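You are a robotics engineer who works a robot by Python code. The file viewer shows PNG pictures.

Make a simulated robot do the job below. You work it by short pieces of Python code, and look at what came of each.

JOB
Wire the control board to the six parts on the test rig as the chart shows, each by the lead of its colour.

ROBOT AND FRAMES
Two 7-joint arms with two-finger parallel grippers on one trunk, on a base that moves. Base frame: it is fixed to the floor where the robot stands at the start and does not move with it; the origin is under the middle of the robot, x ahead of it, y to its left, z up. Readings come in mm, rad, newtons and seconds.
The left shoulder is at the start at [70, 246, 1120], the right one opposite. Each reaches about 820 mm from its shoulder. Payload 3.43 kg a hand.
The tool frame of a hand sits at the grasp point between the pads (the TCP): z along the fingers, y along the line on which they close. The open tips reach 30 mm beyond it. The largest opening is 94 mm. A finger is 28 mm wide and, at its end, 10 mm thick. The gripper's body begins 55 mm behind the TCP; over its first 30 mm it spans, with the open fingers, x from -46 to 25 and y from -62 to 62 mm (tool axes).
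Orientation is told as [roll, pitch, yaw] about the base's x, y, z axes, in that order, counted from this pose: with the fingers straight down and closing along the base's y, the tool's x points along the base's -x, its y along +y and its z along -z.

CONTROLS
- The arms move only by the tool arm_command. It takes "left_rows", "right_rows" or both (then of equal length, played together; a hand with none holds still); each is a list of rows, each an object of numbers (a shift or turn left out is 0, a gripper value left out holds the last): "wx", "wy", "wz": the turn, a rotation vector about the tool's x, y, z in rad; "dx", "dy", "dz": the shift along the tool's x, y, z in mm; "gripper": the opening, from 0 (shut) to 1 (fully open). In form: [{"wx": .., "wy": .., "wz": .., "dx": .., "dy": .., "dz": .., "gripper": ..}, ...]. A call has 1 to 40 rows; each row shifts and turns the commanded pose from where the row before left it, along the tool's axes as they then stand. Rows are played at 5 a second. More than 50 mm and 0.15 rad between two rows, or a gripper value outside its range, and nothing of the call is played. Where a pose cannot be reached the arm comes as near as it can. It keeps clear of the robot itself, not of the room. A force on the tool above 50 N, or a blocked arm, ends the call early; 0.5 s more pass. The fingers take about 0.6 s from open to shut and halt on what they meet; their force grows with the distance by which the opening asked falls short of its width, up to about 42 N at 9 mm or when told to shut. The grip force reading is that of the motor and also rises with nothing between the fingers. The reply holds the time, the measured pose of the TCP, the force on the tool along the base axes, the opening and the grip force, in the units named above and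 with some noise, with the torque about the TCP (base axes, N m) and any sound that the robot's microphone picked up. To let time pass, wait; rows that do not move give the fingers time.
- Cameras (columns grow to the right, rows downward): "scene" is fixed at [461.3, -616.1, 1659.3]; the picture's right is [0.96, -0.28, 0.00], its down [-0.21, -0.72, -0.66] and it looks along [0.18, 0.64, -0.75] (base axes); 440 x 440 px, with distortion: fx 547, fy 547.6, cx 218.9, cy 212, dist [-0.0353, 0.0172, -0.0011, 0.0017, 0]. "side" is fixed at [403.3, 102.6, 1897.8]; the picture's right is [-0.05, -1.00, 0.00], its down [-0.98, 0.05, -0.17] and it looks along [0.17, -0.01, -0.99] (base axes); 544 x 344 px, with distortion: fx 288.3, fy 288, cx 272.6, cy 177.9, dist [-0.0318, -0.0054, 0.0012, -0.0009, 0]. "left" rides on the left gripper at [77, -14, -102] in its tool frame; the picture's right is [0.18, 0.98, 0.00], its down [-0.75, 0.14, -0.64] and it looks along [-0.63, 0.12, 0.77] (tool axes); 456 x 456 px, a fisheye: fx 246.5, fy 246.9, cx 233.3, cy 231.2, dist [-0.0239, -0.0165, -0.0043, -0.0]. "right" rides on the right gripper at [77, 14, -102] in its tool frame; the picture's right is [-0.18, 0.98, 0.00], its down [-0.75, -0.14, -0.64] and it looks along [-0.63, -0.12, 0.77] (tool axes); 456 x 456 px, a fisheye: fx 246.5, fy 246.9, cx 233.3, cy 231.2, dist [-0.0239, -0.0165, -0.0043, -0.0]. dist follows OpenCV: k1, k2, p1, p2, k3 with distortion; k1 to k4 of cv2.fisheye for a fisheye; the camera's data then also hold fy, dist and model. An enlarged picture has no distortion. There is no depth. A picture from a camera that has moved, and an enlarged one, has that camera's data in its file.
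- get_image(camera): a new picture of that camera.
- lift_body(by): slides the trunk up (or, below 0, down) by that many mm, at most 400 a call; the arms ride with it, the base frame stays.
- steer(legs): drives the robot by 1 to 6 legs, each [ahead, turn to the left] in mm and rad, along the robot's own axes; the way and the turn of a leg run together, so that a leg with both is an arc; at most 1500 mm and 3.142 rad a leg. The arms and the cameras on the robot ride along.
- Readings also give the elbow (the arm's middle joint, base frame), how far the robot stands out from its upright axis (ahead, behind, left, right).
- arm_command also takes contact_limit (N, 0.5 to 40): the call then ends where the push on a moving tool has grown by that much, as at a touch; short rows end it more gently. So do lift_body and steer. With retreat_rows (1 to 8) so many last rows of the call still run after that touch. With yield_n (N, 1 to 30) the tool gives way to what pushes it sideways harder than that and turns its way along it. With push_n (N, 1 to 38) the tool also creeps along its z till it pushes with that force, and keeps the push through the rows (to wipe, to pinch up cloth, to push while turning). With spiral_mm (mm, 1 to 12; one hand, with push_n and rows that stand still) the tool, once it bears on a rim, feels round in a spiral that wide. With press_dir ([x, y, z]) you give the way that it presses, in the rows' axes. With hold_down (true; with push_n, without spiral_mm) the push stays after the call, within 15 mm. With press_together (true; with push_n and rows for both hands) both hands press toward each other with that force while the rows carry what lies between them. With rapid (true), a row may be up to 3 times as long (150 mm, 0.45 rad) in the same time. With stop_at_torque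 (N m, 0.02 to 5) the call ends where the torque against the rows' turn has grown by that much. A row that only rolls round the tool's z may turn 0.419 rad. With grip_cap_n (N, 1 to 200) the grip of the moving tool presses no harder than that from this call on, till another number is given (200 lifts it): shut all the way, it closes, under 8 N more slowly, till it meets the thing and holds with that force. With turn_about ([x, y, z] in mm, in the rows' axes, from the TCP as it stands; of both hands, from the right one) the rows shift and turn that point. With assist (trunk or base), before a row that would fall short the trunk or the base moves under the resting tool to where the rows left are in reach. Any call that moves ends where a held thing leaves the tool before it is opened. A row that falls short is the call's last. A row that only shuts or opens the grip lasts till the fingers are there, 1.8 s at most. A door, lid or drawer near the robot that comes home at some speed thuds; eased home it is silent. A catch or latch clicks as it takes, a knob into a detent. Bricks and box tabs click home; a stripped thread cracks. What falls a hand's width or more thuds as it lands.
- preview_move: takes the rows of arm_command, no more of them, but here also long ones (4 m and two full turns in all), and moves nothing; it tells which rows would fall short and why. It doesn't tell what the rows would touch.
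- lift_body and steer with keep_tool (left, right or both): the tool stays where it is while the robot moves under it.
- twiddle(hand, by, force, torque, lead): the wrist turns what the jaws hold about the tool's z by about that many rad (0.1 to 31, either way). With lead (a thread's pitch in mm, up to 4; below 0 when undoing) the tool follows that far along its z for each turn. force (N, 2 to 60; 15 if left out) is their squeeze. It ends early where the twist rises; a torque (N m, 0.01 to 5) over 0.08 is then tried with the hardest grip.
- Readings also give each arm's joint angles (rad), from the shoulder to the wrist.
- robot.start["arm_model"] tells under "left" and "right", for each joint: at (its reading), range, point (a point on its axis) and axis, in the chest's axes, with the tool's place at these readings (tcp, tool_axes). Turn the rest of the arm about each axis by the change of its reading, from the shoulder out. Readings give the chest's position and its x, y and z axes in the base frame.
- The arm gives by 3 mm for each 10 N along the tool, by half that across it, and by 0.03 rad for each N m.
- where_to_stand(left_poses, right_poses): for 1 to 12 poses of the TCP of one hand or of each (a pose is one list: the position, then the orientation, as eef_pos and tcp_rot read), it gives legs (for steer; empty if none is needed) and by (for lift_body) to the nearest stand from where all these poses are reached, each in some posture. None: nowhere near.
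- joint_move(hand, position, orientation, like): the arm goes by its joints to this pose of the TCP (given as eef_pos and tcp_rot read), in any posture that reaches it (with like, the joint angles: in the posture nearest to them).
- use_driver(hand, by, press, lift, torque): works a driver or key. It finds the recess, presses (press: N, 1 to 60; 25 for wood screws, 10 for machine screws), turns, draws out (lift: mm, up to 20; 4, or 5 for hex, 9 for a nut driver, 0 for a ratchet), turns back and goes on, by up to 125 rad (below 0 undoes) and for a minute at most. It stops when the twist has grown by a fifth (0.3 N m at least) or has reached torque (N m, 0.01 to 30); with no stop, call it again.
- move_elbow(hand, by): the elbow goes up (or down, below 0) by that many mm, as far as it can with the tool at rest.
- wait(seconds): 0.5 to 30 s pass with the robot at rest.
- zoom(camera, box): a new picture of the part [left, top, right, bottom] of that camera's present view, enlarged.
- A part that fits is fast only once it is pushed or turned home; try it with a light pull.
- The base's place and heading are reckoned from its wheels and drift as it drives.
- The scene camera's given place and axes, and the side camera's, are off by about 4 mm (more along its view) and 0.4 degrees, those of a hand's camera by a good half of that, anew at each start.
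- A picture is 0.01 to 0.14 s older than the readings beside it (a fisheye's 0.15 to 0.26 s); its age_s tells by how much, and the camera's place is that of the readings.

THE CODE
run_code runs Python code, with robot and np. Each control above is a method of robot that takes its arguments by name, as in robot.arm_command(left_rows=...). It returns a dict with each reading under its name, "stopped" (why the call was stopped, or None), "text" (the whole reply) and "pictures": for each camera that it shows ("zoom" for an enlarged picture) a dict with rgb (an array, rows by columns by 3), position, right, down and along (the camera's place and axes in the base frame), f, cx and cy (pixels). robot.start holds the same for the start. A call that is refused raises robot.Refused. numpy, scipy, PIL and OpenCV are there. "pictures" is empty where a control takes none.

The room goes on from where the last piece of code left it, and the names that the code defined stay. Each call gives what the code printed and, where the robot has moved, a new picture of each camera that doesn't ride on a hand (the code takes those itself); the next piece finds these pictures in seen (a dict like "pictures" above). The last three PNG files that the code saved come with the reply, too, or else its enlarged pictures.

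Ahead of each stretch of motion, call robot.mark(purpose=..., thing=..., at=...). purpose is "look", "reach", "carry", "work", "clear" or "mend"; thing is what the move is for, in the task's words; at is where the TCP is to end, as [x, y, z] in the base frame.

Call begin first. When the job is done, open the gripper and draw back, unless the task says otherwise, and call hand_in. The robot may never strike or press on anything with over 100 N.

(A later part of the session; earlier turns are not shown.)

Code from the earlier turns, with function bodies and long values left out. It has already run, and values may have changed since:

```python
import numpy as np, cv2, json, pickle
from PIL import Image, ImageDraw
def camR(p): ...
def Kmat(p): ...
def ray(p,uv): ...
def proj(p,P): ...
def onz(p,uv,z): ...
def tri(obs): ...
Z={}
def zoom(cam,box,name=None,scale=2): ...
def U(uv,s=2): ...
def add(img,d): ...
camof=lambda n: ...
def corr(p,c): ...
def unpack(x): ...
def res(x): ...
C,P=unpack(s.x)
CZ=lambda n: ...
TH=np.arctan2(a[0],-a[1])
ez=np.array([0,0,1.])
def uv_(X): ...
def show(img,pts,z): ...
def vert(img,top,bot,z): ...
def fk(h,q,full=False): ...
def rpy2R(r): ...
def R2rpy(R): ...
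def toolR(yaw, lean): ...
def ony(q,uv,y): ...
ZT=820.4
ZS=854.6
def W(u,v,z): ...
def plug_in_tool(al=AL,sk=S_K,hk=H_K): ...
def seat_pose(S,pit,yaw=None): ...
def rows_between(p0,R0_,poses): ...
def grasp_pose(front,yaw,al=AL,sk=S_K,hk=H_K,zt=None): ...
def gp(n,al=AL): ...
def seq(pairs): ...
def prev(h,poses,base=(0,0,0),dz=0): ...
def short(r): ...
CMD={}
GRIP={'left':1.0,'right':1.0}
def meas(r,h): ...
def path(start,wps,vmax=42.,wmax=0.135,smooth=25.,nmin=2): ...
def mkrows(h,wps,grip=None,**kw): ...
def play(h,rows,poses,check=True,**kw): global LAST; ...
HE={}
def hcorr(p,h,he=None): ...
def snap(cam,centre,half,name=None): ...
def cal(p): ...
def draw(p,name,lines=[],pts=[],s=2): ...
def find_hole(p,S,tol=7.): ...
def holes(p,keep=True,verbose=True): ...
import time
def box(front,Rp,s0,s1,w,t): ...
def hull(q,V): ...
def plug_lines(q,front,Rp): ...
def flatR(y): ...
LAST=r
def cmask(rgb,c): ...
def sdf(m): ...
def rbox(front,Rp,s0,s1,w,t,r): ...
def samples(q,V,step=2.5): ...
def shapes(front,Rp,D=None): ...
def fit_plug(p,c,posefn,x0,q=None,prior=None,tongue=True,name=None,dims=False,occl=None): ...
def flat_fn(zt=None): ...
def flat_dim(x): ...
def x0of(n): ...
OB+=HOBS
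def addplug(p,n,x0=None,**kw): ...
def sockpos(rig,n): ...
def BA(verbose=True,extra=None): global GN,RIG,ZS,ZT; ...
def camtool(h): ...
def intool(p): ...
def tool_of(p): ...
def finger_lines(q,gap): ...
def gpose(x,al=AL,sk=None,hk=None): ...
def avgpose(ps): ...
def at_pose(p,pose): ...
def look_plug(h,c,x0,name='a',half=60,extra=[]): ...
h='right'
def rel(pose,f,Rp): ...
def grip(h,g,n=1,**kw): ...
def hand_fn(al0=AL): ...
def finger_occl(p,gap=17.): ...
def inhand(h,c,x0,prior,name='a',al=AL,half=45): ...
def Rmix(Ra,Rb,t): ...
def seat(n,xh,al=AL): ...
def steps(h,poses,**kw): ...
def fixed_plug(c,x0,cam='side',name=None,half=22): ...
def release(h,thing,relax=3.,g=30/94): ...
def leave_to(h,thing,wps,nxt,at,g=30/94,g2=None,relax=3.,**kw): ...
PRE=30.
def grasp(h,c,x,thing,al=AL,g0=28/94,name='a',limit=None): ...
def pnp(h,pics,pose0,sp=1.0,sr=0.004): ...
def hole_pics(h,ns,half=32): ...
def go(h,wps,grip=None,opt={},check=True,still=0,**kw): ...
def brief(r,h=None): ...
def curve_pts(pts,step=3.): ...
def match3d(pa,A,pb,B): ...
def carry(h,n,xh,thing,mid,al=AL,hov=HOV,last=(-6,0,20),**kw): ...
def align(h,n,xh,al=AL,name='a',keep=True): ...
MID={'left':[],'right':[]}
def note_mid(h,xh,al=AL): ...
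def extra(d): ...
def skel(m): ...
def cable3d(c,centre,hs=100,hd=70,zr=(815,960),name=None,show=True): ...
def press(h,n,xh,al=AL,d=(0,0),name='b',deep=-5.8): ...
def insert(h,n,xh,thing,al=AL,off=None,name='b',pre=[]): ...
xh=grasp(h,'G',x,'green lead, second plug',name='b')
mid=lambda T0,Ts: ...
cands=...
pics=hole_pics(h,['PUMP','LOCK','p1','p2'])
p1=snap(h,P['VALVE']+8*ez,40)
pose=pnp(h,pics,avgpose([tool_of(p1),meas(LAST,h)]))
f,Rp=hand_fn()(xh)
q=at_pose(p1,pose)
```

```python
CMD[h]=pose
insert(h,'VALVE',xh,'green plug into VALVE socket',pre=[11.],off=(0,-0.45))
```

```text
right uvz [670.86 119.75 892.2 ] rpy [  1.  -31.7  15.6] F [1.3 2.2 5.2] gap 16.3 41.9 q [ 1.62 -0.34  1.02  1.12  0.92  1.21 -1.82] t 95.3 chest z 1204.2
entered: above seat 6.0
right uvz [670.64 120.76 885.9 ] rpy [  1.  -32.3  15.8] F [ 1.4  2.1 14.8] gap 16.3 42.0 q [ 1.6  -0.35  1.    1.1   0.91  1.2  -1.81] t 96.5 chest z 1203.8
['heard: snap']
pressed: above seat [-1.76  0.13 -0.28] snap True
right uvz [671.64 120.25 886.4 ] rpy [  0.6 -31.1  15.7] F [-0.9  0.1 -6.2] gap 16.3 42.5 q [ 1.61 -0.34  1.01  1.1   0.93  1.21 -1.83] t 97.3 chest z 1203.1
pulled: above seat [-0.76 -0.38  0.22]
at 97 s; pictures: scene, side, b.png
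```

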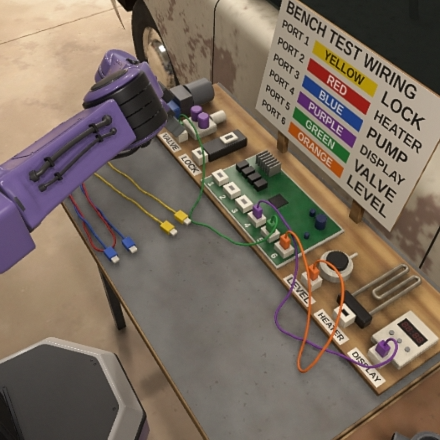

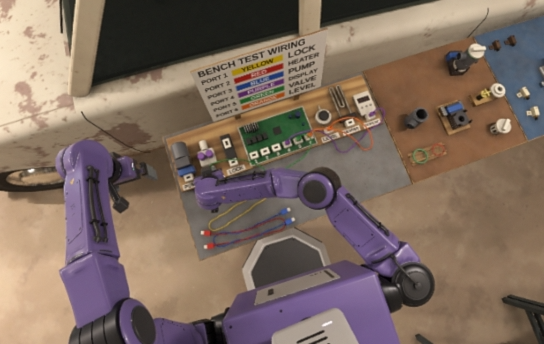

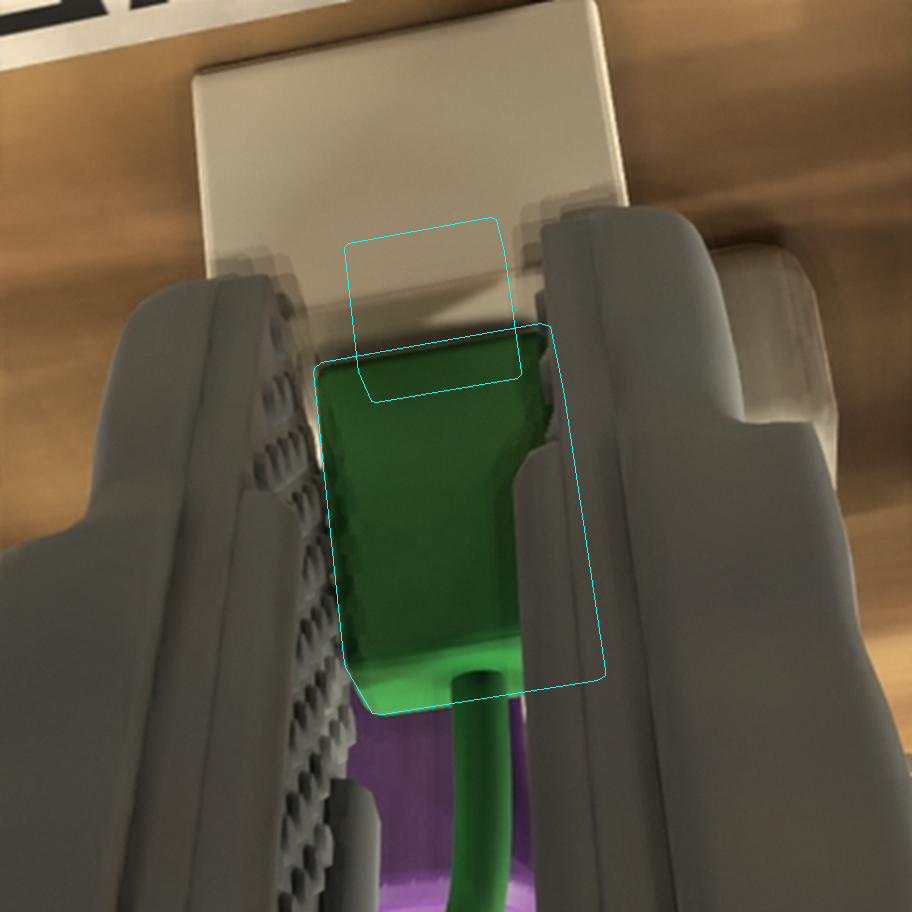

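```python
import shutil, os
print(shutil.which('gcc'),shutil.which('cc'),shutil.which('g++'),os.cpu_count())
Rpx=[(120,406),(160,410),(200,411),(250,410),(290,405),(330,394),(380,387),(430,380),(480,373),(530,358),(580,338),(630,318),(680,297),(730,276),(780,259),(830,244),(870,241),(900,252),(920,278),(922,310),(908,345),(875,370),(820,382),(770,397),(720,408),(680,409),(640,414),(590,432),(540,449),(490,466),(440,485),(390,498),(340,504),(290,509),(240,518),(200,524),(153,532)]
Bpx=[(882,184),(840,203),(790,226),(740,255),(690,278),(640,294),(600,318),(560,341),(510,358),(470,378),(430,395),(385,403),(340,400),(290,395),(250,395),(215,403),(180,426),(157,455),(152,490),(163,522),(190,543),(225,546),(270,535),(310,520),(350,499),(390,483),(430,475),(480,469),(530,458),(575,450),(620,436),(660,418),(700,392),(740,376),(790,357),(840,334),(890,311),(932,291)]
q=cal(Z['sd_rb']); RC=uv_(onz(q,U(Rpx),ZT+3))[:,:2]; BC=uv_(onz(q,U(Bpx),ZT+3))[:,:2]
print(RC.round(0).tolist()); print(BC.round(0).tolist())
print([np.linalg.norm(np.diff(c,axis=0),axis=1).sum() for c in(RC,BC)])
XC={k:uv_(onz(q,U(v),ZT+4))[:2].round(0) for k,v in {'1u':(200,410),'2u':(315,398),'3u':(475,375),'5l':(922,295),'4l':(678,408),'3l':(490,466),'2l':(345,503),'1l':(168,530)}.items()}; print(XC)
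```

```text
None None None 2
[[474.0, 197.0], [469.0, 184.0], [464.0, 172.0], [458.0, 156.0], [455.0, 142.0], [454.0, 129.0], [451.0, 112.0], [447.0, 95.0], [444.0, 79.0], [443.0, 61.0], [444.0, 43.0], [444.0, 25.0], [445.0, 7.0], [446.0, -12.0], [446.0, -29.0], [445.0, -47.0], [441.0, -60.0], [435.0, -69.0], [424.0, -72.0], [414.0, -69.0], [404.0, -61.0], [400.0, -47.0], [403.0, -28.0], [404.0, -11.0], [406.0, 6.0], [410.0, 19.0], [413.0, 32.0], [413.0, 50.0], [413.0, 68.0], [414.0, 85.0], [413.0, 103.0], [415.0, 120.0], [419.0, 137.0], [423.0, 153.0], [426.0, 170.0], [428.0, 183.0], [431.0, 199.0]]
[[458.0, -71.0], [457.0, -55.0], [455.0, -36.0], [452.0, -17.0], [450.0, 1.0], [451.0, 19.0], [448.0, 35.0], [445.0, 50.0], [445.0, 68.0], [444.0, 82.0], [443.0, 97.0], [445.0, 112.0], [451.0, 126.0], [459.0, 141.0], [463.0, 154.0], [465.0, 166.0], [461.0, 180.0], [455.0, 190.0], [444.0, 195.0], [433.0, 194.0], [423.0, 188.0], [419.0, 177.0], [417.0, 162.0], [417.0, 148.0], [419.0, 133.0], [420.0, 119.0], [418.0, 105.0], [414.0, 89.0], [412.0, 72.0], [409.0, 57.0], [408.0, 41.0], [410.0, 26.0], [413.0, 11.0], [414.0, -4.0], [414.0, -22.0], [415.0, -40.0], [417.0, -59.0], [419.0, -75.0]]
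[np.float64(570.307289641259), np.float64(567.754042780275)]
{'1u': array([464., 171.]), '2u': array([455., 134.]), '3u': array([444.,  80.]), '5l': array([418., -71.]), '4l': array([411.,  20.]), '3l': array([414.,  85.]), '2l': array([419., 135.]), '1l': array([430., 193.])}
at 97 s; pictures: none, as the robot has not moved
```

```python
src='''
import numpy as np
from scipy.interpolate import CubicSpline
def resamp(Cc,n):
    s=np.r_[0,np.cumsum(np.linalg.norm(np.diff(Cc,axis=0),axis=1))]; cs=CubicSpline(s,Cc); t=np.linspace(0,s[-1],2000); p=cs(t)
    s2=np.r_[0,np.cumsum(np.linalg.norm(np.diff(p,axis=0),axis=1))]; return cs(np.interp(np.linspace(0,s2[-1],n+1),s2,t))
def build(RC,BC,XC,over,n=38):
    out=[]
    for Cc,c in((RC,'R'),(BC,'B')):
        p=resamp(Cc,n); z=np.full(n+1,2.)
        for k,x in XC.items():
            if over[k]==c: z=np.maximum(z,2+6.*np.exp(-(np.linalg.norm(p-x,axis=1)/20)**4))
        z[0]=z[-1]=6.5; p=np.c_[p,z]
        e0=p[0]-p[1]; e0[2]=0; e1=p[-1]-p[-2]; e1[2]=0
        out.append(np.r_[[p[0]+24*e0/np.linalg.norm(e0)],p,[p[-1]+24*e1/np.linalg.norm(e1)]])
    return np.array(out)
def dot(a,b): return np.einsum('...k,...k->...',a,b)
def run(X0,pars,drive,T,dt=2e-4,rec=0.25):
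    B=len(pars['mu']); N=X0.shape[1]; X=np.tile(X0,(B,1,1,1))+np.random.default_rng(0).normal(0,.05,(B,2,N,3)); V=np.zeros_like(X)
    L0=np.linalg.norm(np.diff(X0,axis=1),axis=-1)[None]; l=L0[0,0,5]; rho=0.025; g=9810.
    M=np.full((B,2,N),rho*l); M[:,:,[0,1,-2,-1]]+=pars['mp'][:,None,None]/2; Wm=1/M
    EI=(rho*g*pars['Lg']**3)[:,None,None,None]; lv=np.minimum((L0[...,1:]+L0[...,:-1])/2,l); lv[...,[0,-1]]=l/2
    ks=2e6; kc=1.5e6; Xf=X.reshape(-1,3); Vf=V.reshape(-1,3); Wf=Wm.reshape(-1); NT=len(Xf)
    sid=np.array([a*N+i for a in range(2) for i in range(N-1)]); isplug=np.isin(sid%N,(0,N-2)); rad=np.where(isplug,7.5,2.)
    I,J=np.triu_indices(len(sid),1); ok=np.abs(sid[I]-sid[J])>2; I,J=I[ok],J[ok]
    mu=pars['mu']; mut=pars['mut'][:,None,None]; rz=np.full(N,2.); rz[[0,1,-2,-1]]=6
    out=[]; tens=np.zeros(B); tf=np.zeros((B,2,N-1))
    for it in range(int(T/dt)):
        t=it*dt
        if it%60==0:
            Y=X.reshape(B,-1,3); mid=(Y[:,sid]+Y[:,sid+1])/2; hl=np.where(isplug,14.,l/2)
            b,k=np.nonzero(np.linalg.norm(mid[:,I]-mid[:,J],axis=-1)<hl[I]+hl[J]+rad[I]+rad[J]+3); i,j=I[k],J[k]
            sw=isplug[i]&~isplug[j]; i,j=np.where(sw,j,i),np.where(sw,i,j); cp=isplug[j]&~isplug[i]
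            ia=b*2*N+sid[i]; ja=b*2*N+sid[j]; rr=rad[i]+rad[j]; m_=mu[b]
            A0,A1,B0,B1,RR,MU=ia[~cp],ia[~cp]+1,ja[~cp],ja[~cp]+1,rr[~cp],m_[~cp]
            K=7; ss=np.tile((np.arange(K)+.5)/K,cp.sum()); C0=np.repeat(ia[cp],K); jj=np.repeat(ja[cp],K); first=jj%N==0
            D0=np.where(first,jj+1,jj); D1=np.where(first,jj,jj+1); MU2=np.repeat(m_[cp],K)
        E=np.diff(X,axis=2); Ln=np.sqrt(dot(E,E)); Tn=E/Ln[...,None]; dV=np.diff(V,axis=2)
        ft=ks*(Ln-L0); tf+=(ft-tf)*0.01; f=(ft+120*dot(dV,Tn))[...,None]*Tn
        dT=(dV-dot(dV,Tn)[...,None]*Tn)/Ln[...,None]
        kb=EI*(np.diff(Tn,axis=2)+0.0015*np.diff(dT,axis=2))/lv[...,None]; G=np.zeros_like(Tn); G[:,:,1:]+=kb; G[:,:,:-1]-=kb
        f+=(G-dot(G,Tn)[...,None]*Tn)/Ln[...,None]
        F=np.zeros_like(X); F[:,:,:-1]+=f; F[:,:,1:]-=f
        V+=dt*(F*Wm[...,None]-3*V); V[...,2]-=g*dt
        p,q=Xf[A0],Xf[B0]; d1=Xf[A1]-p; d2=Xf[B1]-q; r=p-q; a,e,bb,c,ff=dot(d1,d1),dot(d2,d2),dot(d1,d2),dot(d1,r),dot(d2,r)
        s=np.clip((bb*ff-c*e)/(a*e-bb*bb+1e-3),0,1); u=np.clip((bb*s+ff)/e,0,1); s=np.clip((bb*u-c)/a,0,1)
        n=r+d1*s[:,None]-d2*u[:,None]; d=np.sqrt(dot(n,n))+1e-9; k=d<RR
        pt=Xf[C0]*(1-ss[:,None])+Xf[C0+1]*ss[:,None]-Xf[D0]; ax=(Xf[D1]-Xf[D0])/24; z=dot(pt,ax); rv=pt-z[:,None]*ax; rn=np.sqrt(dot(rv,rv))+1e-9
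        qz=np.abs(z-12)-11; qr=rn-6.5; mz,mr=np.maximum(qz,1e-3*(qz>qr)),np.maximum(qr,1e-3*(qr>=qz)); dd=np.hypot(mz,mr); k2=dd<3
        n2=((mz*np.sign(z-12))[k2,None]*ax[k2]+(mr/rn)[k2,None]*rv[k2])/dd[k2,None]
        idx=np.r_[np.c_[A0[k],A1[k],B0[k],B1[k]],np.c_[C0[k2],C0[k2]+1,D0[k2],D1[k2]]]
        if len(idx):
            zz=np.clip(z[k2]/24,0,1); w=np.r_[np.c_[1-s[k],s[k],u[k]-1,-u[k]],np.c_[1-ss[k2],ss[k2],zz-1,-zz]]
            nn=np.r_[n[k]/d[k,None],n2]; pen=np.r_[RR[k]-d[k],(3-dd[k2])*.4]; m2=np.r_[MU[k],MU2[k2]]
            vr=(Vf[idx]*w[...,None]).sum(1); vn=dot(vr,nn); vt=vr-vn[:,None]*nn; vtn=np.sqrt(dot(vt,vt))+1e-9
            cnt=np.bincount(idx.ravel(),np.abs(w).ravel(),NT); me=1/(Wf[idx]*np.abs(w)*np.maximum(cnt[idx],np.abs(w))).sum(1)
            jn=np.maximum(kc*pen*dt-0.15*me*vn*np.minimum(1,pen*10),0); jt=np.minimum(m2*jn,me*vtn); Jv=jn[:,None]*nn-(jt/vtn)[:,None]*vt
            for c_ in range(3): Vf[:,c_]+=np.bincount(idx.ravel(),(w*Jv[:,c_:c_+1]).ravel(),NT)*Wf
        jn=np.maximum(np.minimum((rz-X[...,2])/dt,20)-V[...,2],0)*(X[...,2]<rz+1); V[...,2]+=jn
        vt=np.sqrt(dot(V[...,:2],V[...,:2]))+1e-9; V[...,:2]*=(1-np.minimum(mut*jn/vt,1))[...,None]
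        drive(t,X,V,dt); X+=V*dt
        if it%int(rec/dt)==0: out.append((t,X.copy(),tf[:,:,2:-2].max((1,2))/1e6))
    return out
'''
open('rod.py','w').write(src)
import importlib,sys; sys.path.insert(0,'.'); import rod; importlib.reload(rod)
over={'1u':'R','2u':'B','3u':'R','5l':'B','4l':'B','3l':'R','2l':'B','1l':'R'}
X0=rod.build(RC,BC,XC,over); print(X0.shape,X0[0,17:24].round(0),X0[1,18:25].round(0))
def mkdrive(gr,gb,trR,trB):
    st={}
    def drive(t,X,V,dt):
        if t<0.15: V*=0.9
        for a,g,tr in((0,gr,trR),(1,gb,trB)):
            if a not in st: st[a]=X[:,a,g].copy()
            d=np.array([[np.interp(t,k[:,0],k[:,c]) for c in(1,2,3)] for k in tr]) if int(round(t/dt))%10==0 else st[a+2]; st[a+2]=d
            V[:,a,g]=(st[a]+d[:,None]-X[:,a,g])*60
    return drive
t0=time.time()
pars=dict(mu=np.array([.3,1.]),mut=np.array([.8,.8]),mp=np.array([6.,6]),Lg=np.array([60.,60]))
k=np.array([[0,0,0,0],[1,0,0,0.]])
o=rod.run(X0,pars,mkdrive([19,20],[21,22],[k,k],[k,k]),0.3,rec=.1); print(time.time()-t0,[a[2] for a in o])
```

```text
(2, 41, 3) [[446. -39.   2.]
 [444. -54.   2.]
 [436. -67.   2.]
 [423. -72.   2.]
 [409. -66.   2.]
 [401. -54.   2.]
 [401. -39.   2.]] [[462. 178.   2.]
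 [454. 190.   2.]
 [440. 195.   2.]
 [426. 191.   2.]
 [419. 178.   2.]
 [417. 163.   2.]
 [417. 148.   7.]]
2.4859683513641357 [array([0.  , 0.01]), array([0.29, 0.17]), array([0.29, 0.17])]
at 97 s; pictures: none, as the robot has not moved
```

```python
open('rod.py','w').write(src.replace('normal(0,.05,','normal(0,.003,')+'''
def mkdrive(gr,gb,trR,trB):
    st={}
    def drive(t,X,V,dt):
        if t<0.15: V*=0.9
        for a,g,tr in((0,gr,trR),(1,gb,trB)):
            if a not in st: st[a]=X[:,a,g].copy()
            d=np.array([[np.interp(t,k[:,0],k[:,c]) for c in(1,2,3)] for k in tr]) if int(round(t/dt))%10==0 else st[a+2]; st[a+2]=d
            V[:,a,g]=(st[a]+d[:,None]-X[:,a,g])*60
    return drive
if __name__=='__main__':
    import pickle,sys
    j=pickle.load(open(sys.argv[1],'rb')); o=run(j['X0'],j['pars'],mkdrive(j['gr'],j['gb'],j['trR'],j['trB']),j['T']); pickle.dump(o,open(sys.argv[1]+'.out','wb'))
''')
import subprocess
PS=[(.3,6,60),(.6,3,55),(1.,10,65),(1.,4,55)]
def launch(name,strats,T,gr=[19,20],gb=[20,21],X=None,PS=PS):
    pars=dict(mu=np.array([p[0] for s in strats for p in PS]),mp=np.array([p[1] for s in strats for p in PS],float),Lg=np.array([p[2] for s in strats for p in PS],float)); pars['mut']=pars['mu']*0+.8
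    pickle.dump(dict(X0=X0 if X is None else X,pars=pars,gr=gr,gb=gb,trR=[np.array(s[0],float) for s in strats for p in PS],trB=[np.array(s[1],float) for s in strats for p in PS],T=T),open(name,'wb'))
    if os.path.exists(name+'.out'): os.remove(name+'.out')
    return subprocess.Popen([sys.executable,'rod.py',name],env=dict(os.environ,OMP_NUM_THREADS='1'))
z0=[[0,0,0,0],[.3,0,0,0]]
S1=(z0+[[1.2,40,-5,60],[5.2,60,-400,60]],z0+[[1.2,40,0,60]])
S2=(z0+[[1.8,70,-10,170],[5.2,70,-400,170]],z0+[[1.8,70,0,170]])
S3=(z0+[[2.2,60,-40,260],[5.2,60,-400,260]],z0+[[1.,40,0,40]])
S4=(z0+[[1.,40,0,40],[2.2,60,-40,40],[5.2,60,-400,60]],z0+[[2.2,60,-20,250]])
try:
    pr=[launch('j1',[S1,S2],6.),launch('j2',[S3,S4],6.)]
    t0=time.time()
    while time.time()-t0<100 and any(p.poll() is None for p in pr): time.sleep(2)
    print([p.poll() for p in pr])
except Exception as e: print('no subprocess',e)
```

```text
[0, 0]
at 97 s; pictures: none, as the robot has not moved
```

```python
def sheet(name,o,frames,bs,W_=300,H_=150):
    im=Image.new('RGB',(W_*len(frames),H_*len(bs)),'white'); d=ImageDraw.Draw(im); s=W_/760
    for r_,b in enumerate(bs):
        for c_,f in enumerate(frames):
            t,X,tn=o[f]
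            for a,col in((1,'blue'),(0,'red')):
                for ys in(lambda p:H_*.98-p[2]*s*.8,lambda p:H_*.42-(p[0]-400)*s*.7):
                    pts=[(c_*W_+(270-p[1])*s,r_*H_+ys(p)) for p in X[b,a]]; d.line(pts,fill=col); d.line(pts[:2],fill=col,width=5); d.line(pts[-2:],fill=col,width=5)
            d.text((c_*W_+2,r_*H_),f'b{b} t{t:.1f} {tn[b]:.1f}N',fill='black')
    im.save(name+'.png')
for j in('j1','j2'):
    o=pickle.load(open(j+'.out','rb')); tn=np.array([a[2] for a in o]); Xe=o[-1][1]
    print(j,'max N',tn[2:].max(0),'end N',tn[-1],'gap',(Xe[:,1,:,1].min(1)-Xe[:,0,:,1].max(1)).round(0))
    sheet(j,o,[9,13,17,23],range(8),H_=130)
```

```text
j1 max N [0.38 0.36 1.61 1.   0.37 0.43 1.36 0.89] end N [0.06 0.05 0.08 0.05 0.07 0.06 0.09 0.06] gap [103. 108. 101. 108. 242. 263. 216. 254.]
j2 max N [0.39 0.4  1.23 0.8  0.36 0.44 1.48 0.87] end N [0.08 0.07 0.1  0.07 0.06 0.06 0.08 0.07] gap [283. 280. 265. 259. 238. 235. 215. 217.]
at 97 s; pictures: j1.png, j2.png
```

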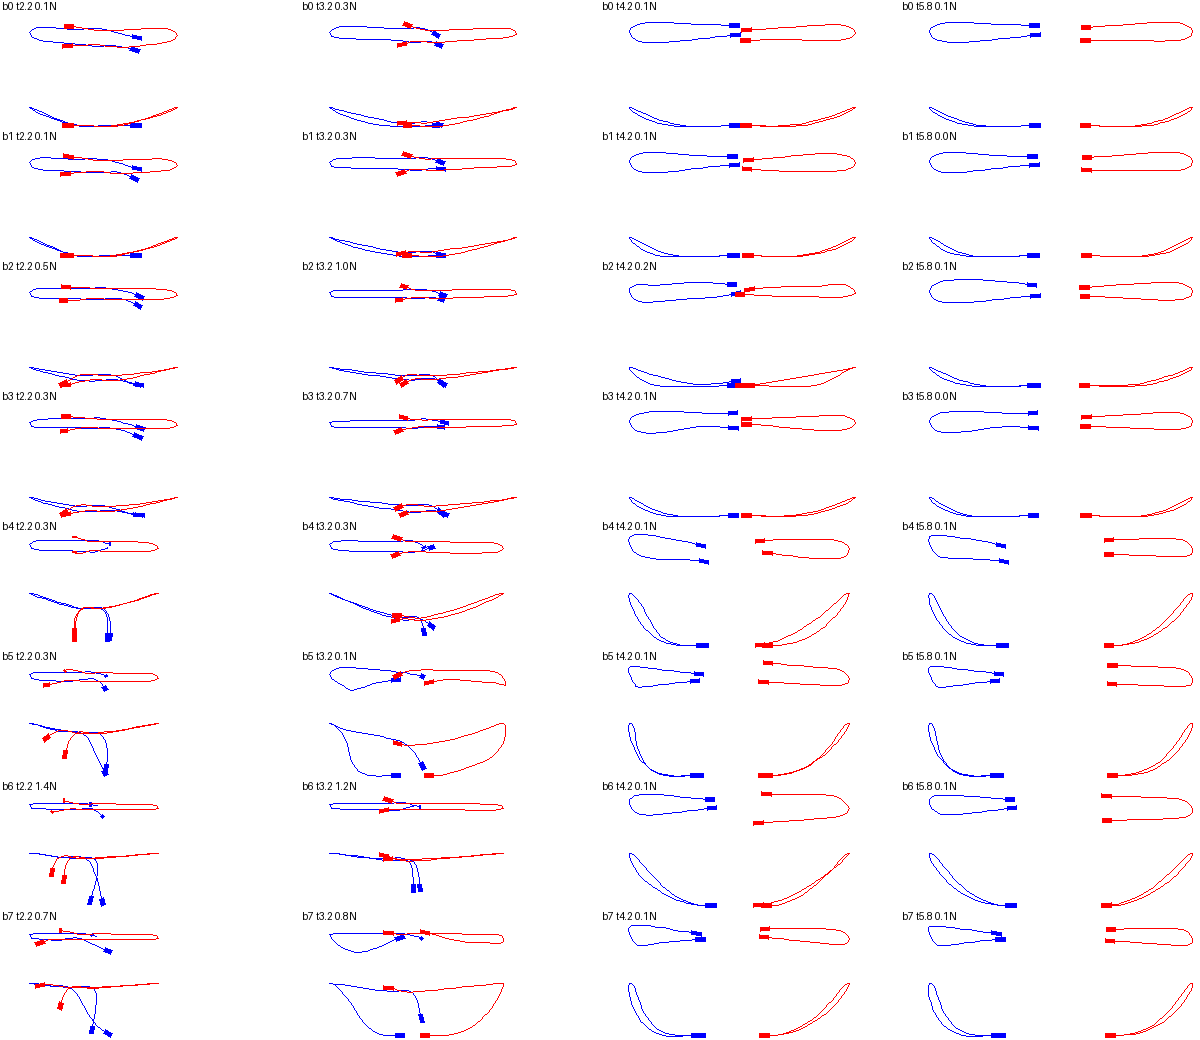

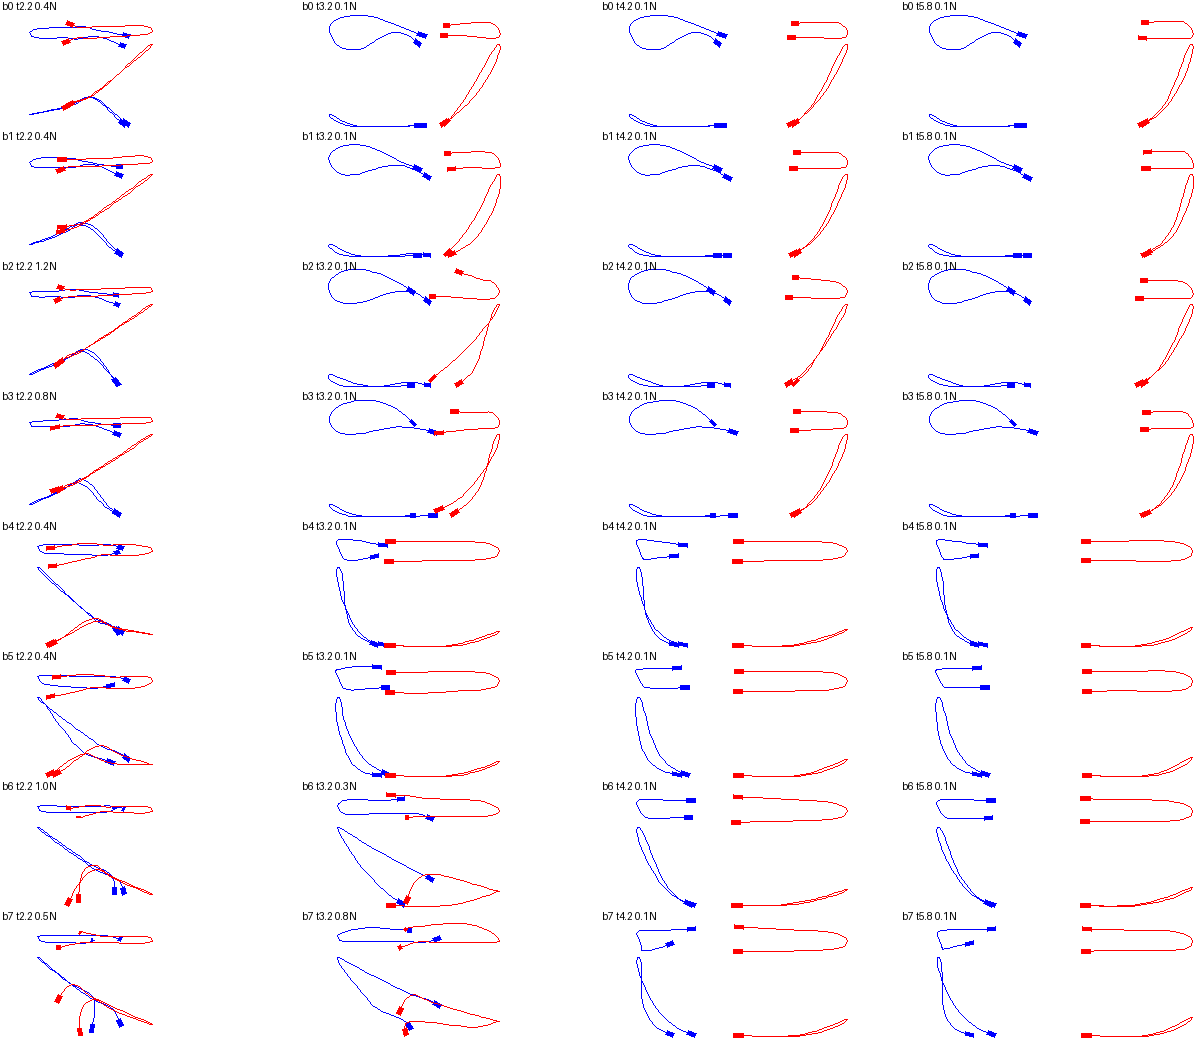

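```python
note_mid('right',xh)
xY=fixed_plug('Y',[582,-92,-75],'scene',name='a')
def both(Lw,Rw,lg=None,rg=None,ldelay=0,rdelay=0,still=1,kwl={},kwr={}):
    rl,pl=mkrows('left',Lw,lg,**kwl) if Lw else ([],[CMD['left']]); rr,pr=mkrows('right',Rw,rg,**kwr) if Rw else ([],[CMD['right']])
    z=lambda n:[dict(dx=0.) for _ in range(n)]
    rl=z(ldelay)+rl; rr=z(rdelay)+rr; n=max(len(rl),len(rr))+still
    return rl+z(n-len(rl)),rr+z(n-len(rr)),pl[-1],pr[-1]
def play2(b,check=True,**kw):
    global LAST
    rl,rr,pl,pr=b
    if check:
        pv=robot.preview_move(left_rows=rl,right_rows=rr)
        if 'every row' not in pv['text']: print('PREVIEW',pv['text']); raise RuntimeError('short')
    r=robot.arm_command(left_rows=rl,right_rows=rr,**kw); LAST=r
    for hh,rows,p_ in(('left',rl,pl),('right',rr,pr)):
        for rw in rows:
            if 'gripper' in rw: GRIP[hh]=rw['gripper']
        CMD[hh]=meas(r,hh) if r['stopped'] else p_
    brief(r); return r
CMD['left']=meas(LAST,'left')
A45=np.radians(45)
Tr,Rr=grasp_pose(W(441,-61,0),TH+np.radians(63),A45,0,0.3)
T0,R0_=CMD['right']; T0=T0-3*ez
Rw=[(T0-30*R0_[:,2]+6*ez,R0_),(W(600,90,965),R0_),(W(540,-100,975),Rmix(R0_,Rr,.4)),(W(430,-250,930),Rr)]
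T,R=gpose(xY); TL,RL=CMD['left']
Lw=[(W(590,150,1030),Rmix(TL is None or RL,R,.6)),(T+W(0,15,65),Rmix(RL,R,.97)),(T+PRE*ez,R)]
save=CMD['right']; CMD['right']=(T0,R0_)
for dl in(6,9):
    b=both(Lw,Rw,lg=30/94,ldelay=dl); print(len(b[0]),robot.preview_move(left_rows=b[0],right_rows=b[1])['text'])
CMD['right']=save
p=snap('scene',W(640,-60,850),90); draw(p,'b')
```

```text
scene plug [582.48 -92.26 -75.74] 0.17 0.77
25 right hand would fall short: row 16, 17, 18, 19, 20 (row 16: joint 4 at its end (1 is at the shoulder); short by 4.0 mm and 0.017 rad; the last pose is in reach with the trunk moved by 50.0 mm; with assist the robot looks for a place from which the rows are in reach)
28 right hand would fall short: row 17, 18, 19, 21 (row 17: joint 4 at its end (1 is at the shoulder); short by 21.0 mm and 0.14 rad; the last pose is in reach with the trunk moved by 50.0 mm; with assist the robot looks for a place from which the rows are in reach)
at 97 s; pictures: scene, side, a.png, b.png
```

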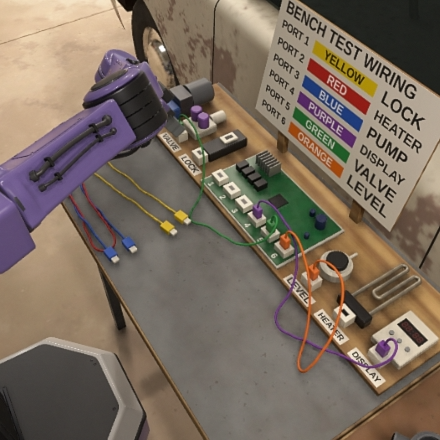

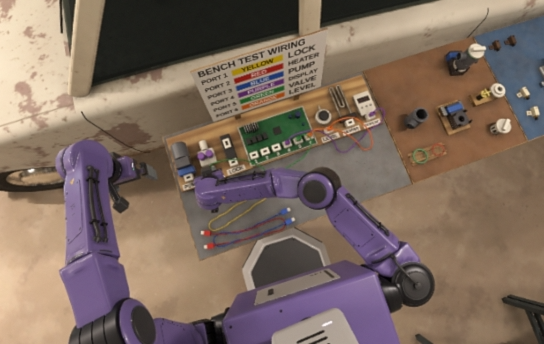

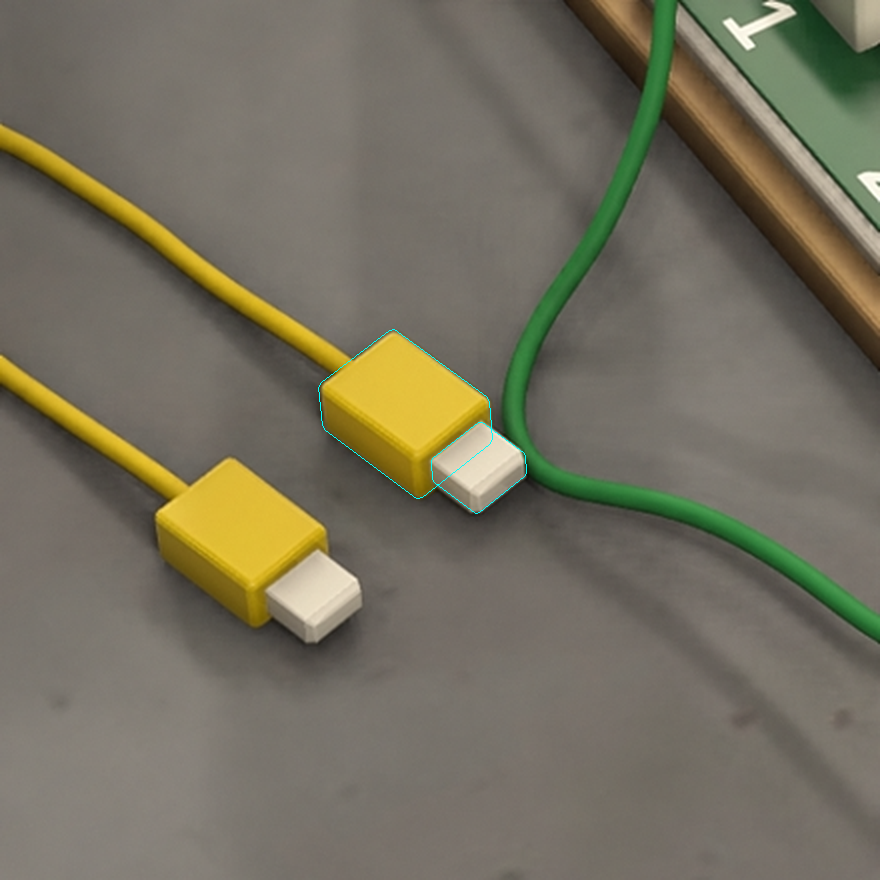

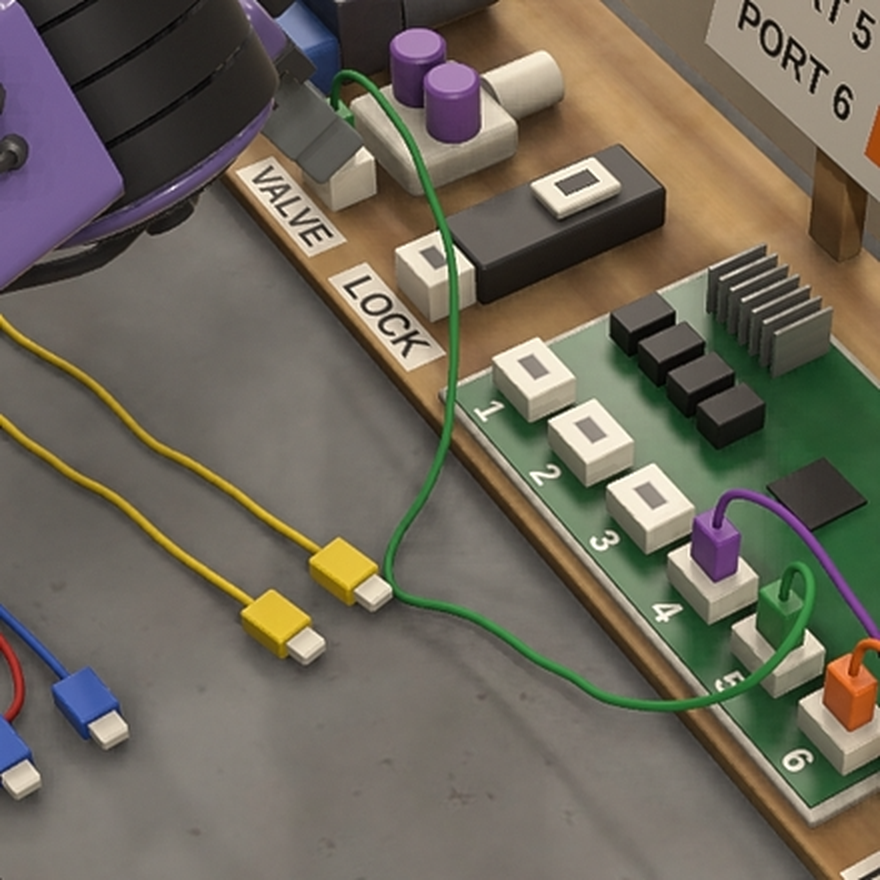

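```python
def prevseq(h,wps,start=None):
    save=CMD[h]
    rows=rows_between(*CMD[h],wps); return short(robot.preview_move(**{h+'_rows':rows}))
T0,R0_=CMD['right']
for yaw,al in[(63,45),(70,45),(63,35),(63,52)]:
    Tr,Rr=grasp_pose(W(441,-61,0),TH+np.radians(yaw),np.radians(al),0,0.3)
    Rp=grasp_pose(W(441,-61,0),TH+np.radians(80),np.radians(al),0,0.3)[1]
    for park in[W(480,-250,930),W(450,-170,920)]:
        s=[(T0-30*R0_[:,2]+6*ez,R0_),(W(600,90,965),R0_),(W(560,-100,965),Rmix(R0_,Rp,.5)),(park,Rp),(Tr+40*ez,Rr),(Tr,Rr),(Tr+W(50,-5,75),Rr),(Tr+W(70,-200,75),Rr),(Tr+W(70,-380,75),Rr),(Tr+W(70,-390,0),Rr)]
        print(yaw,al,uv_(park),prevseq('right',s))
```

```text
63 45 [ 480. -250.  930.] ok
63 45 [ 450. -170.  920.] ok
70 45 [ 480. -250.  930.] ok
70 45 [ 450. -170.  920.] ok
63 35 [ 480. -250.  930.] ok
63 35 [ 450. -170.  920.] ok
63 52 [ 480. -250.  930.] ok
63 52 [ 450. -170.  920.] ok
at 97 s; pictures: scene, side
```

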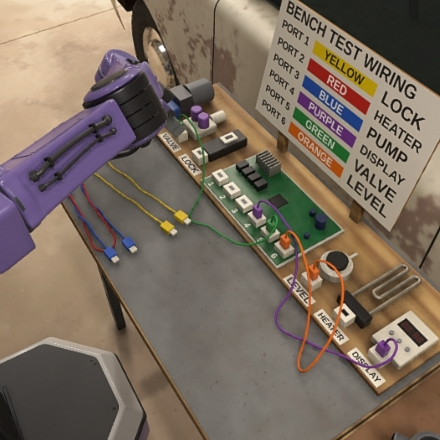

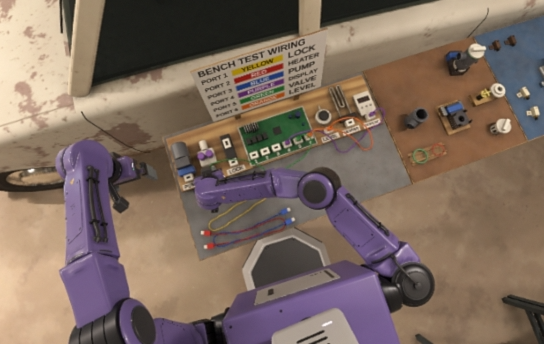

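```python
rows,poses=release('right','green plug in VALVE',3.); play('right',rows,poses,check=False)
T0,R0_=CMD['right']; Rp=grasp_pose(W(441,-61,0),TH+np.radians(76),A45,0,0.3)[1]
Rw=[(T0-30*R0_[:,2]+6*ez,R0_),(W(600,90,965),R0_),(W(560,-100,965),Rmix(R0_,Rp,.5)),(W(468,-230,925),Rp)]
T,R=gpose(xY); TL,RL=CMD['left']
Lw=[(W(570,150,1030),Rmix(RL,R,.6)),(T+W(-5,12,65),Rmix(RL,R,.97)),(T+PRE*ez,R)]
robot.mark(purpose='reach',thing='yellow lead, first plug',at=[float(a) for a in T])
b=both(Lw,Rw,lg=30/94,rg=[30/94,30/94,20/94,12/94],ldelay=7); r=play2(b)
h='left'
x=look_plug(h,'Y',xY,name='a',half=70)
p=zoom('left',[165,150,295,280]); p['cam']='left'; draw(p,'b',lines=finger_lines(intool(p),LAST['left_finger_gap']))
o=cable3d('G',W(630,-30,850),hs=80,hd=55,show=True)
```

```text
left uvz [574.41 -60.67 878.7 ] rpy [ -0.1  57.9 120.6] F [-0.8  0.5  0.4] gap 29.8 0.0 q [ 1.82  0.37  0.59  1.94  2.1  -0.44 -0.25] t 103.7 chest z 1203.3
right uvz [ 464.99 -227.2   924.8 ] rpy [ -0.1  44.9 -88. ] F [ 0.3 -0.6 -0.2] gap 12.6 0.1 q [ 1.41  1.61  1.19  2.4   1.64  0.69 -1.12] t 103.7 chest z 1203.3
plug [582.56 -88.41 -76.62] 0.31 0.78
v 105.0 [(698, 906)]
v 90.0 [(701, 899), (698, 909)]
v 75.0 [(697, 907)]
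v 60.0 [(707, 865), (701, 887), (696, 905)]
v 45.0 [(701, 878)]
v 15.0 [(683, 910), (672, 949)]
v 0.0 [(674, 923), (684, 881)]
v -15.0 [(673, 882)]
v -30.0 [(690, 815), (666, 912)]
v -45.0 [(655, 878)]
v -60.0 [(642, 847)]
v -90.0 [(595, 821)]
v -105.0 [(588, 860), (592, 825), (589, 848)]
v -120.0 [(593, 895), (600, 831)]
v -135.0 [(593, 926)]
v -150.0 [(591, 958), (611, 837)]
v -165.0 [(613, 839)]
v -180.0 [(617, 842)]
v -195.0 [(620, 845)]
v -210.0 [(622, 850)]
v -225.0 [(623, 946), (629, 858)]
v -240.0 [(634, 921), (639, 869)]
at 104 s; pictures: scene, side, a.png, b.png
```

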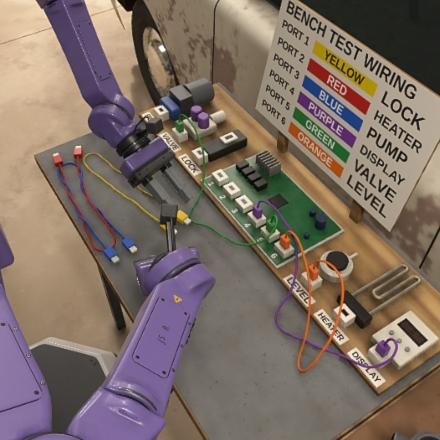

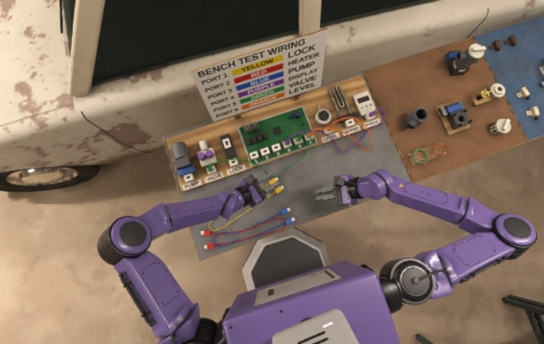

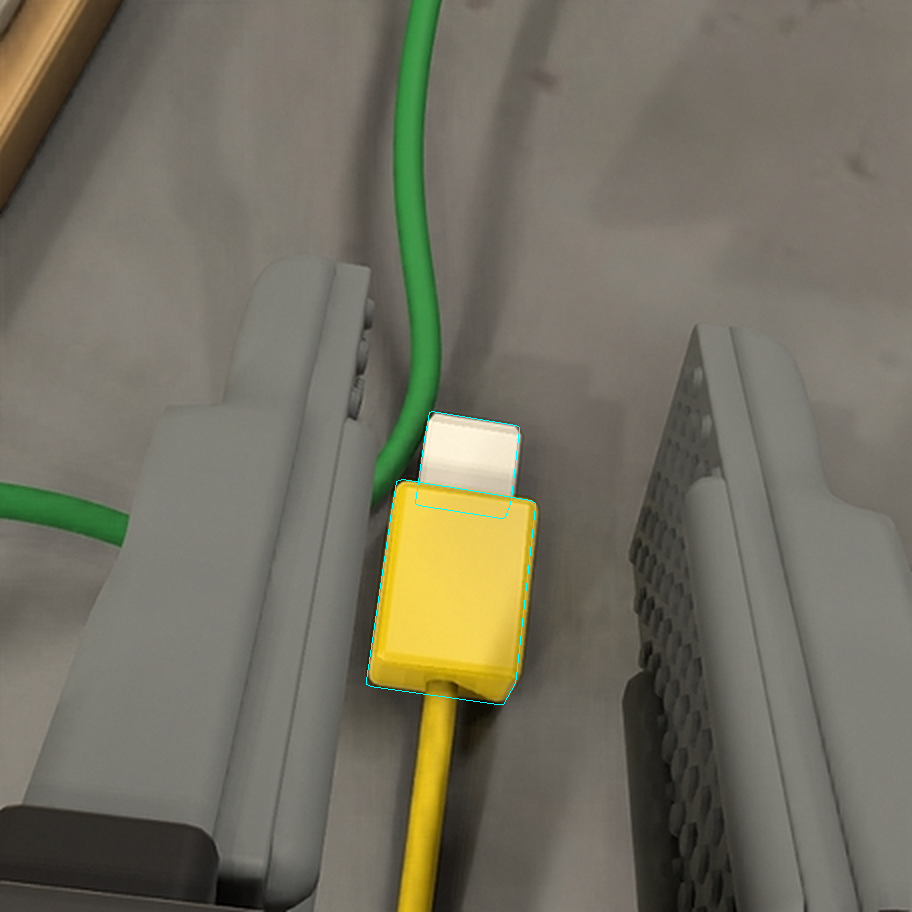

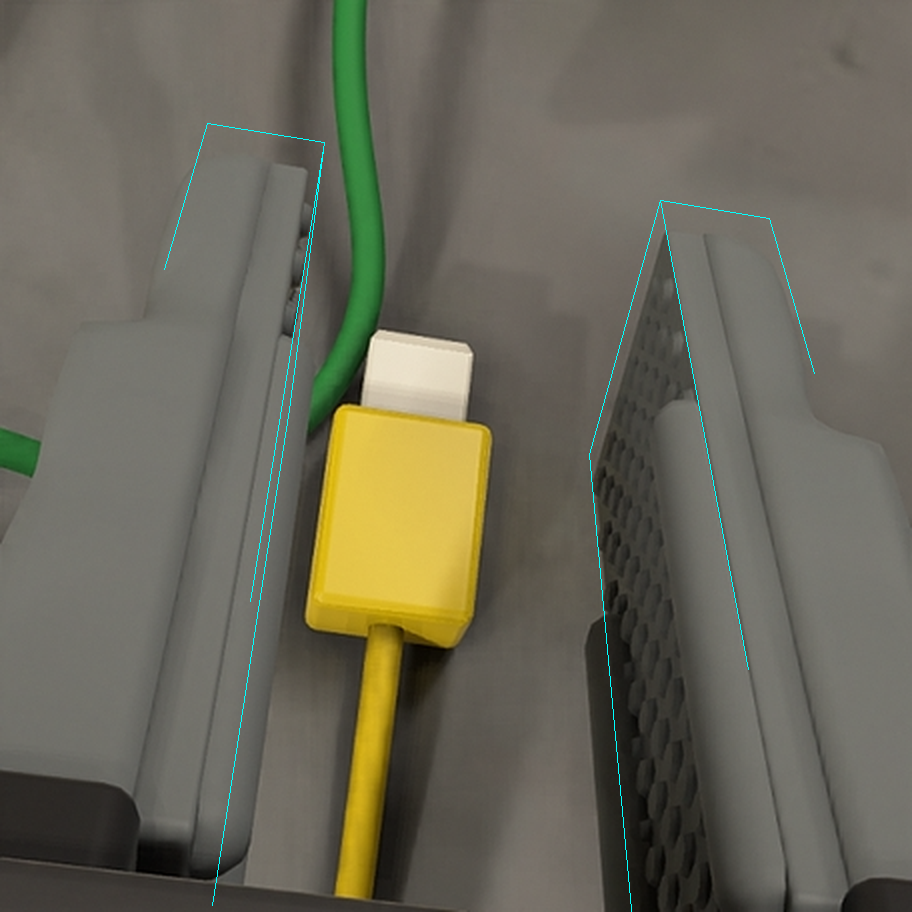

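```python
pics=hole_pics(h,['p1','p2','p3']); print([o[0][0] for p,o in pics])
for p,o in pics: OB.append((p,o[0][0],o[0][1]))
for n,x0 in[('Yb',[545,-101,-76]),('Ba',[461,-97,-85]),('Bb',[422,-100,-85]),('Ya',[582,-90,-76])]:
    for cam,half in(('left',40),('scene',37)):
        p=snap(cam,P[n],half)
        try: print(n,cam,addplug(p,n,x0=np.array(x0,float)))
        except Exception as e: print(n,cam,e)
# finger-tip corners, seen by both hand cameras, must mirror each other
pl=zoom('left',[165,150,295,280]); pl['cam']='left'
FT={'left':(pl,[(306,168),(666,231)],29.8),'right':(dict(Z['pa1']),[(513,218),(265,262)],30.2)}
def tips(hh,he):
    p,uv,gap=FT[hh]; q=dict(p); q.update(camtool(hh)); q=hcorr(q,hh,he); d=ray(q,U(uv)); return q['position']+d*((13.5-q['position'][0])/d[:,0])[:,None]
for hh in FT: print(hh,tips(hh,HE[hh]).ravel())
def extra(d):
    r=[]
    for hh in MID:
        q=hcorr(camtool(hh),hh,d[hh]); r+=[(q['position']+camR(q).T@c)[1]/0.3 for c in MID[hh]]
    a,b=tips('left',d['left']),tips('right',d['right'])
    r+=[a[:,1].mean()/.25,b[:,1].mean()/.25,(a[:,2].mean()-b[:,2].mean())/.4]
    return np.array(r)
BA(extra=extra)
for hh in FT: print(hh,tips(hh,HE[hh]).ravel())
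x=look_plug(h,'Y',xY,name=None,half=70); xY=fixed_plug('Y',xY,'scene')
```

```text
['p1', 'p2', 'p3']
Yb left too many indices for array: array is 1-dimensional, but 2 were indexed
Yb scene (array([ 532.99,  -98.21, -115.56]), 6.53, 0.18)
Ba left (array([462.37, -93.02, -85.93]), 0.2, 0.86)
Ba scene (array([461.04, -95.22, -85.51]), 0.26, 0.62)
Bb left (array([423.81, -96.09, -84.4 ]), 0.24, 0.83)
Bb scene (array([421.77, -97.17, -84.16]), 0.22, 0.66)
Ya left (array([582.48, -89.29, -76.61]), 0.2, 0.89)
Ya scene (array([582.53, -92.45, -75.7 ]), 0.27, 0.58)
left [ 13.5  -16.07  25.82  13.5   15.1   25.36]
right [ 13.5   16.1   29.18  13.5  -15.88  28.94]
rms 0.33010880228196504 rig [ 693.38 -157.15  853.97] -0.06647400848247977 +- [0.46 0.29 0.5  1.16] zt 819.6254395711379 odo [-1.44  0.59 -2.9 ]
scene [-4.1  -2.19 -2.59 -3.94  5.24  0.42] +- [2.5  0.8  1.33 1.   2.71 1.23]
side [ 1.94 -3.01 -1.87 -2.22 -2.82 -2.18] +- [3.55 2.35 1.23 2.09 3.41 1.28]
left [ 1.54 -2.78  0.98 -4.24  1.2   3.22] +- [0.31 0.47 0.65 1.78 1.52 1.51]
right [-0.71 -1.81  1.58 -0.86  0.76 -0.33] +- [0.22 0.47 0.55 1.74 1.22 0.99]
right [492.2 290.1 950. ] [ 0.61  0.42  0.57 -1.71 -1.75 -0.09]
right [575.6   0.9 934.4] [ 0.15 -0.79 -0.55 -0.59  0.48  0.  ]
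right [575.7  -1.3 952.9] [ 0.01 -0.28  1.69  4.21 -0.38 -2.91]
right [590.  -42.  949.2] [-0.33  1.21 -1.2   0.73  1.41  0.33]
right [602.3 -84.8 949.6] [-0.22  0.17 -0.1   1.85  0.76  1.24]
right [ 623.5 -160.6  954.6] [ 0.7  -0.11 -0.74 -1.11 -0.01  1.55]
right [ 672.6  -74.2 1014.9] [ 0.23 -0.06  0.5   0.8   0.73  0.13]
right [ 673.9  -73.4 1016.3] [-1.02 -0.15 -0.52 -1.34  0.78  5.79]
left [ 13.5  -15.98  29.65  13.5   16.01  29.26]
right [ 13.5   16.16  29.62  13.5  -15.84  29.3 ]
plug [582.57 -90.27 -76.08] 0.41 0.61
scene plug [582.39 -92.41 -75.92] 0.34 0.59
at 104 s; pictures: 564_zoom.png, 566_zoom.png, 568_zoom.png
```

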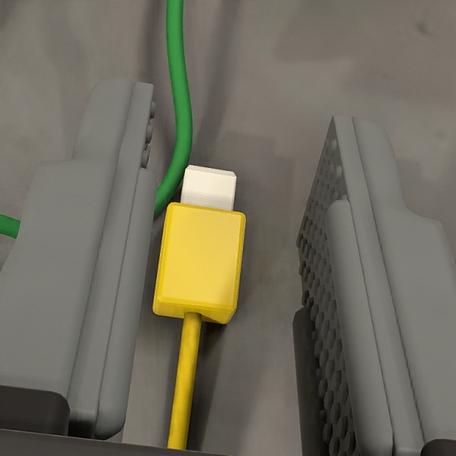

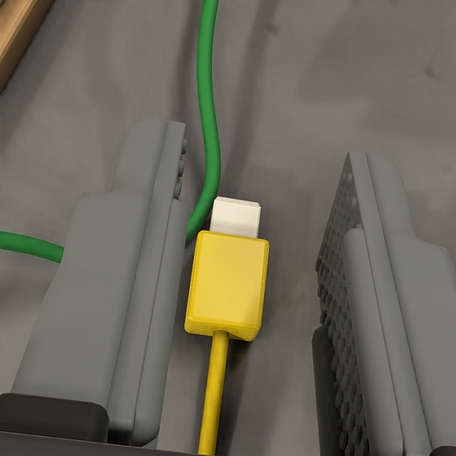

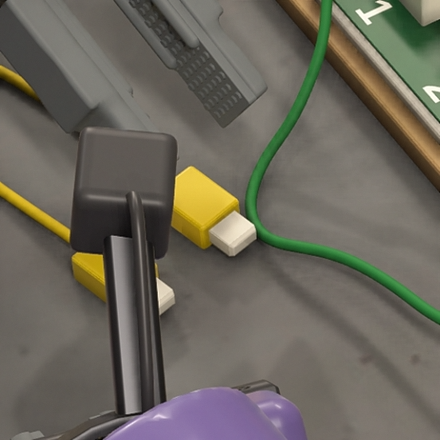

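```python
ZT=820.0
x=look_plug(h,'Y',xY,name=None,half=70)
xh=grasp(h,'Y',x+[-0.8,0,0],'yellow lead, first plug',limit=4,name='b')
p=snap('scene',W(582,-85,830),37); draw(p,'a')
```

```text
plug [582.63 -90.2  -76.26] 0.37 0.65
left uvz [573.13 -60.4  846.9 ] rpy [  0.3  58.3 121.1] F [-0.2  0.3  0.2] gap 28.0 0.0 q [ 1.72  0.36  0.59  1.86  2.04 -0.47 -0.23] t 105.4 chest z 1203.3
left uvz [573.23 -60.43 846.8 ] rpy [  0.3  58.2 121.1] F [ 0.1 -0.   1.9] gap 16.8 42.0 q [ 1.72  0.36  0.59  1.86  2.04 -0.47 -0.23] t 106.0 chest z 1203.3
z [848.2 846.8 848.4] dn 0.59
lean err 0.14
in hand [ 1.33 -0.22  0.52  0.14  0.22  0.04] 0.11 0.97
at 106 s; pictures: scene, side, b.png, a.png
```

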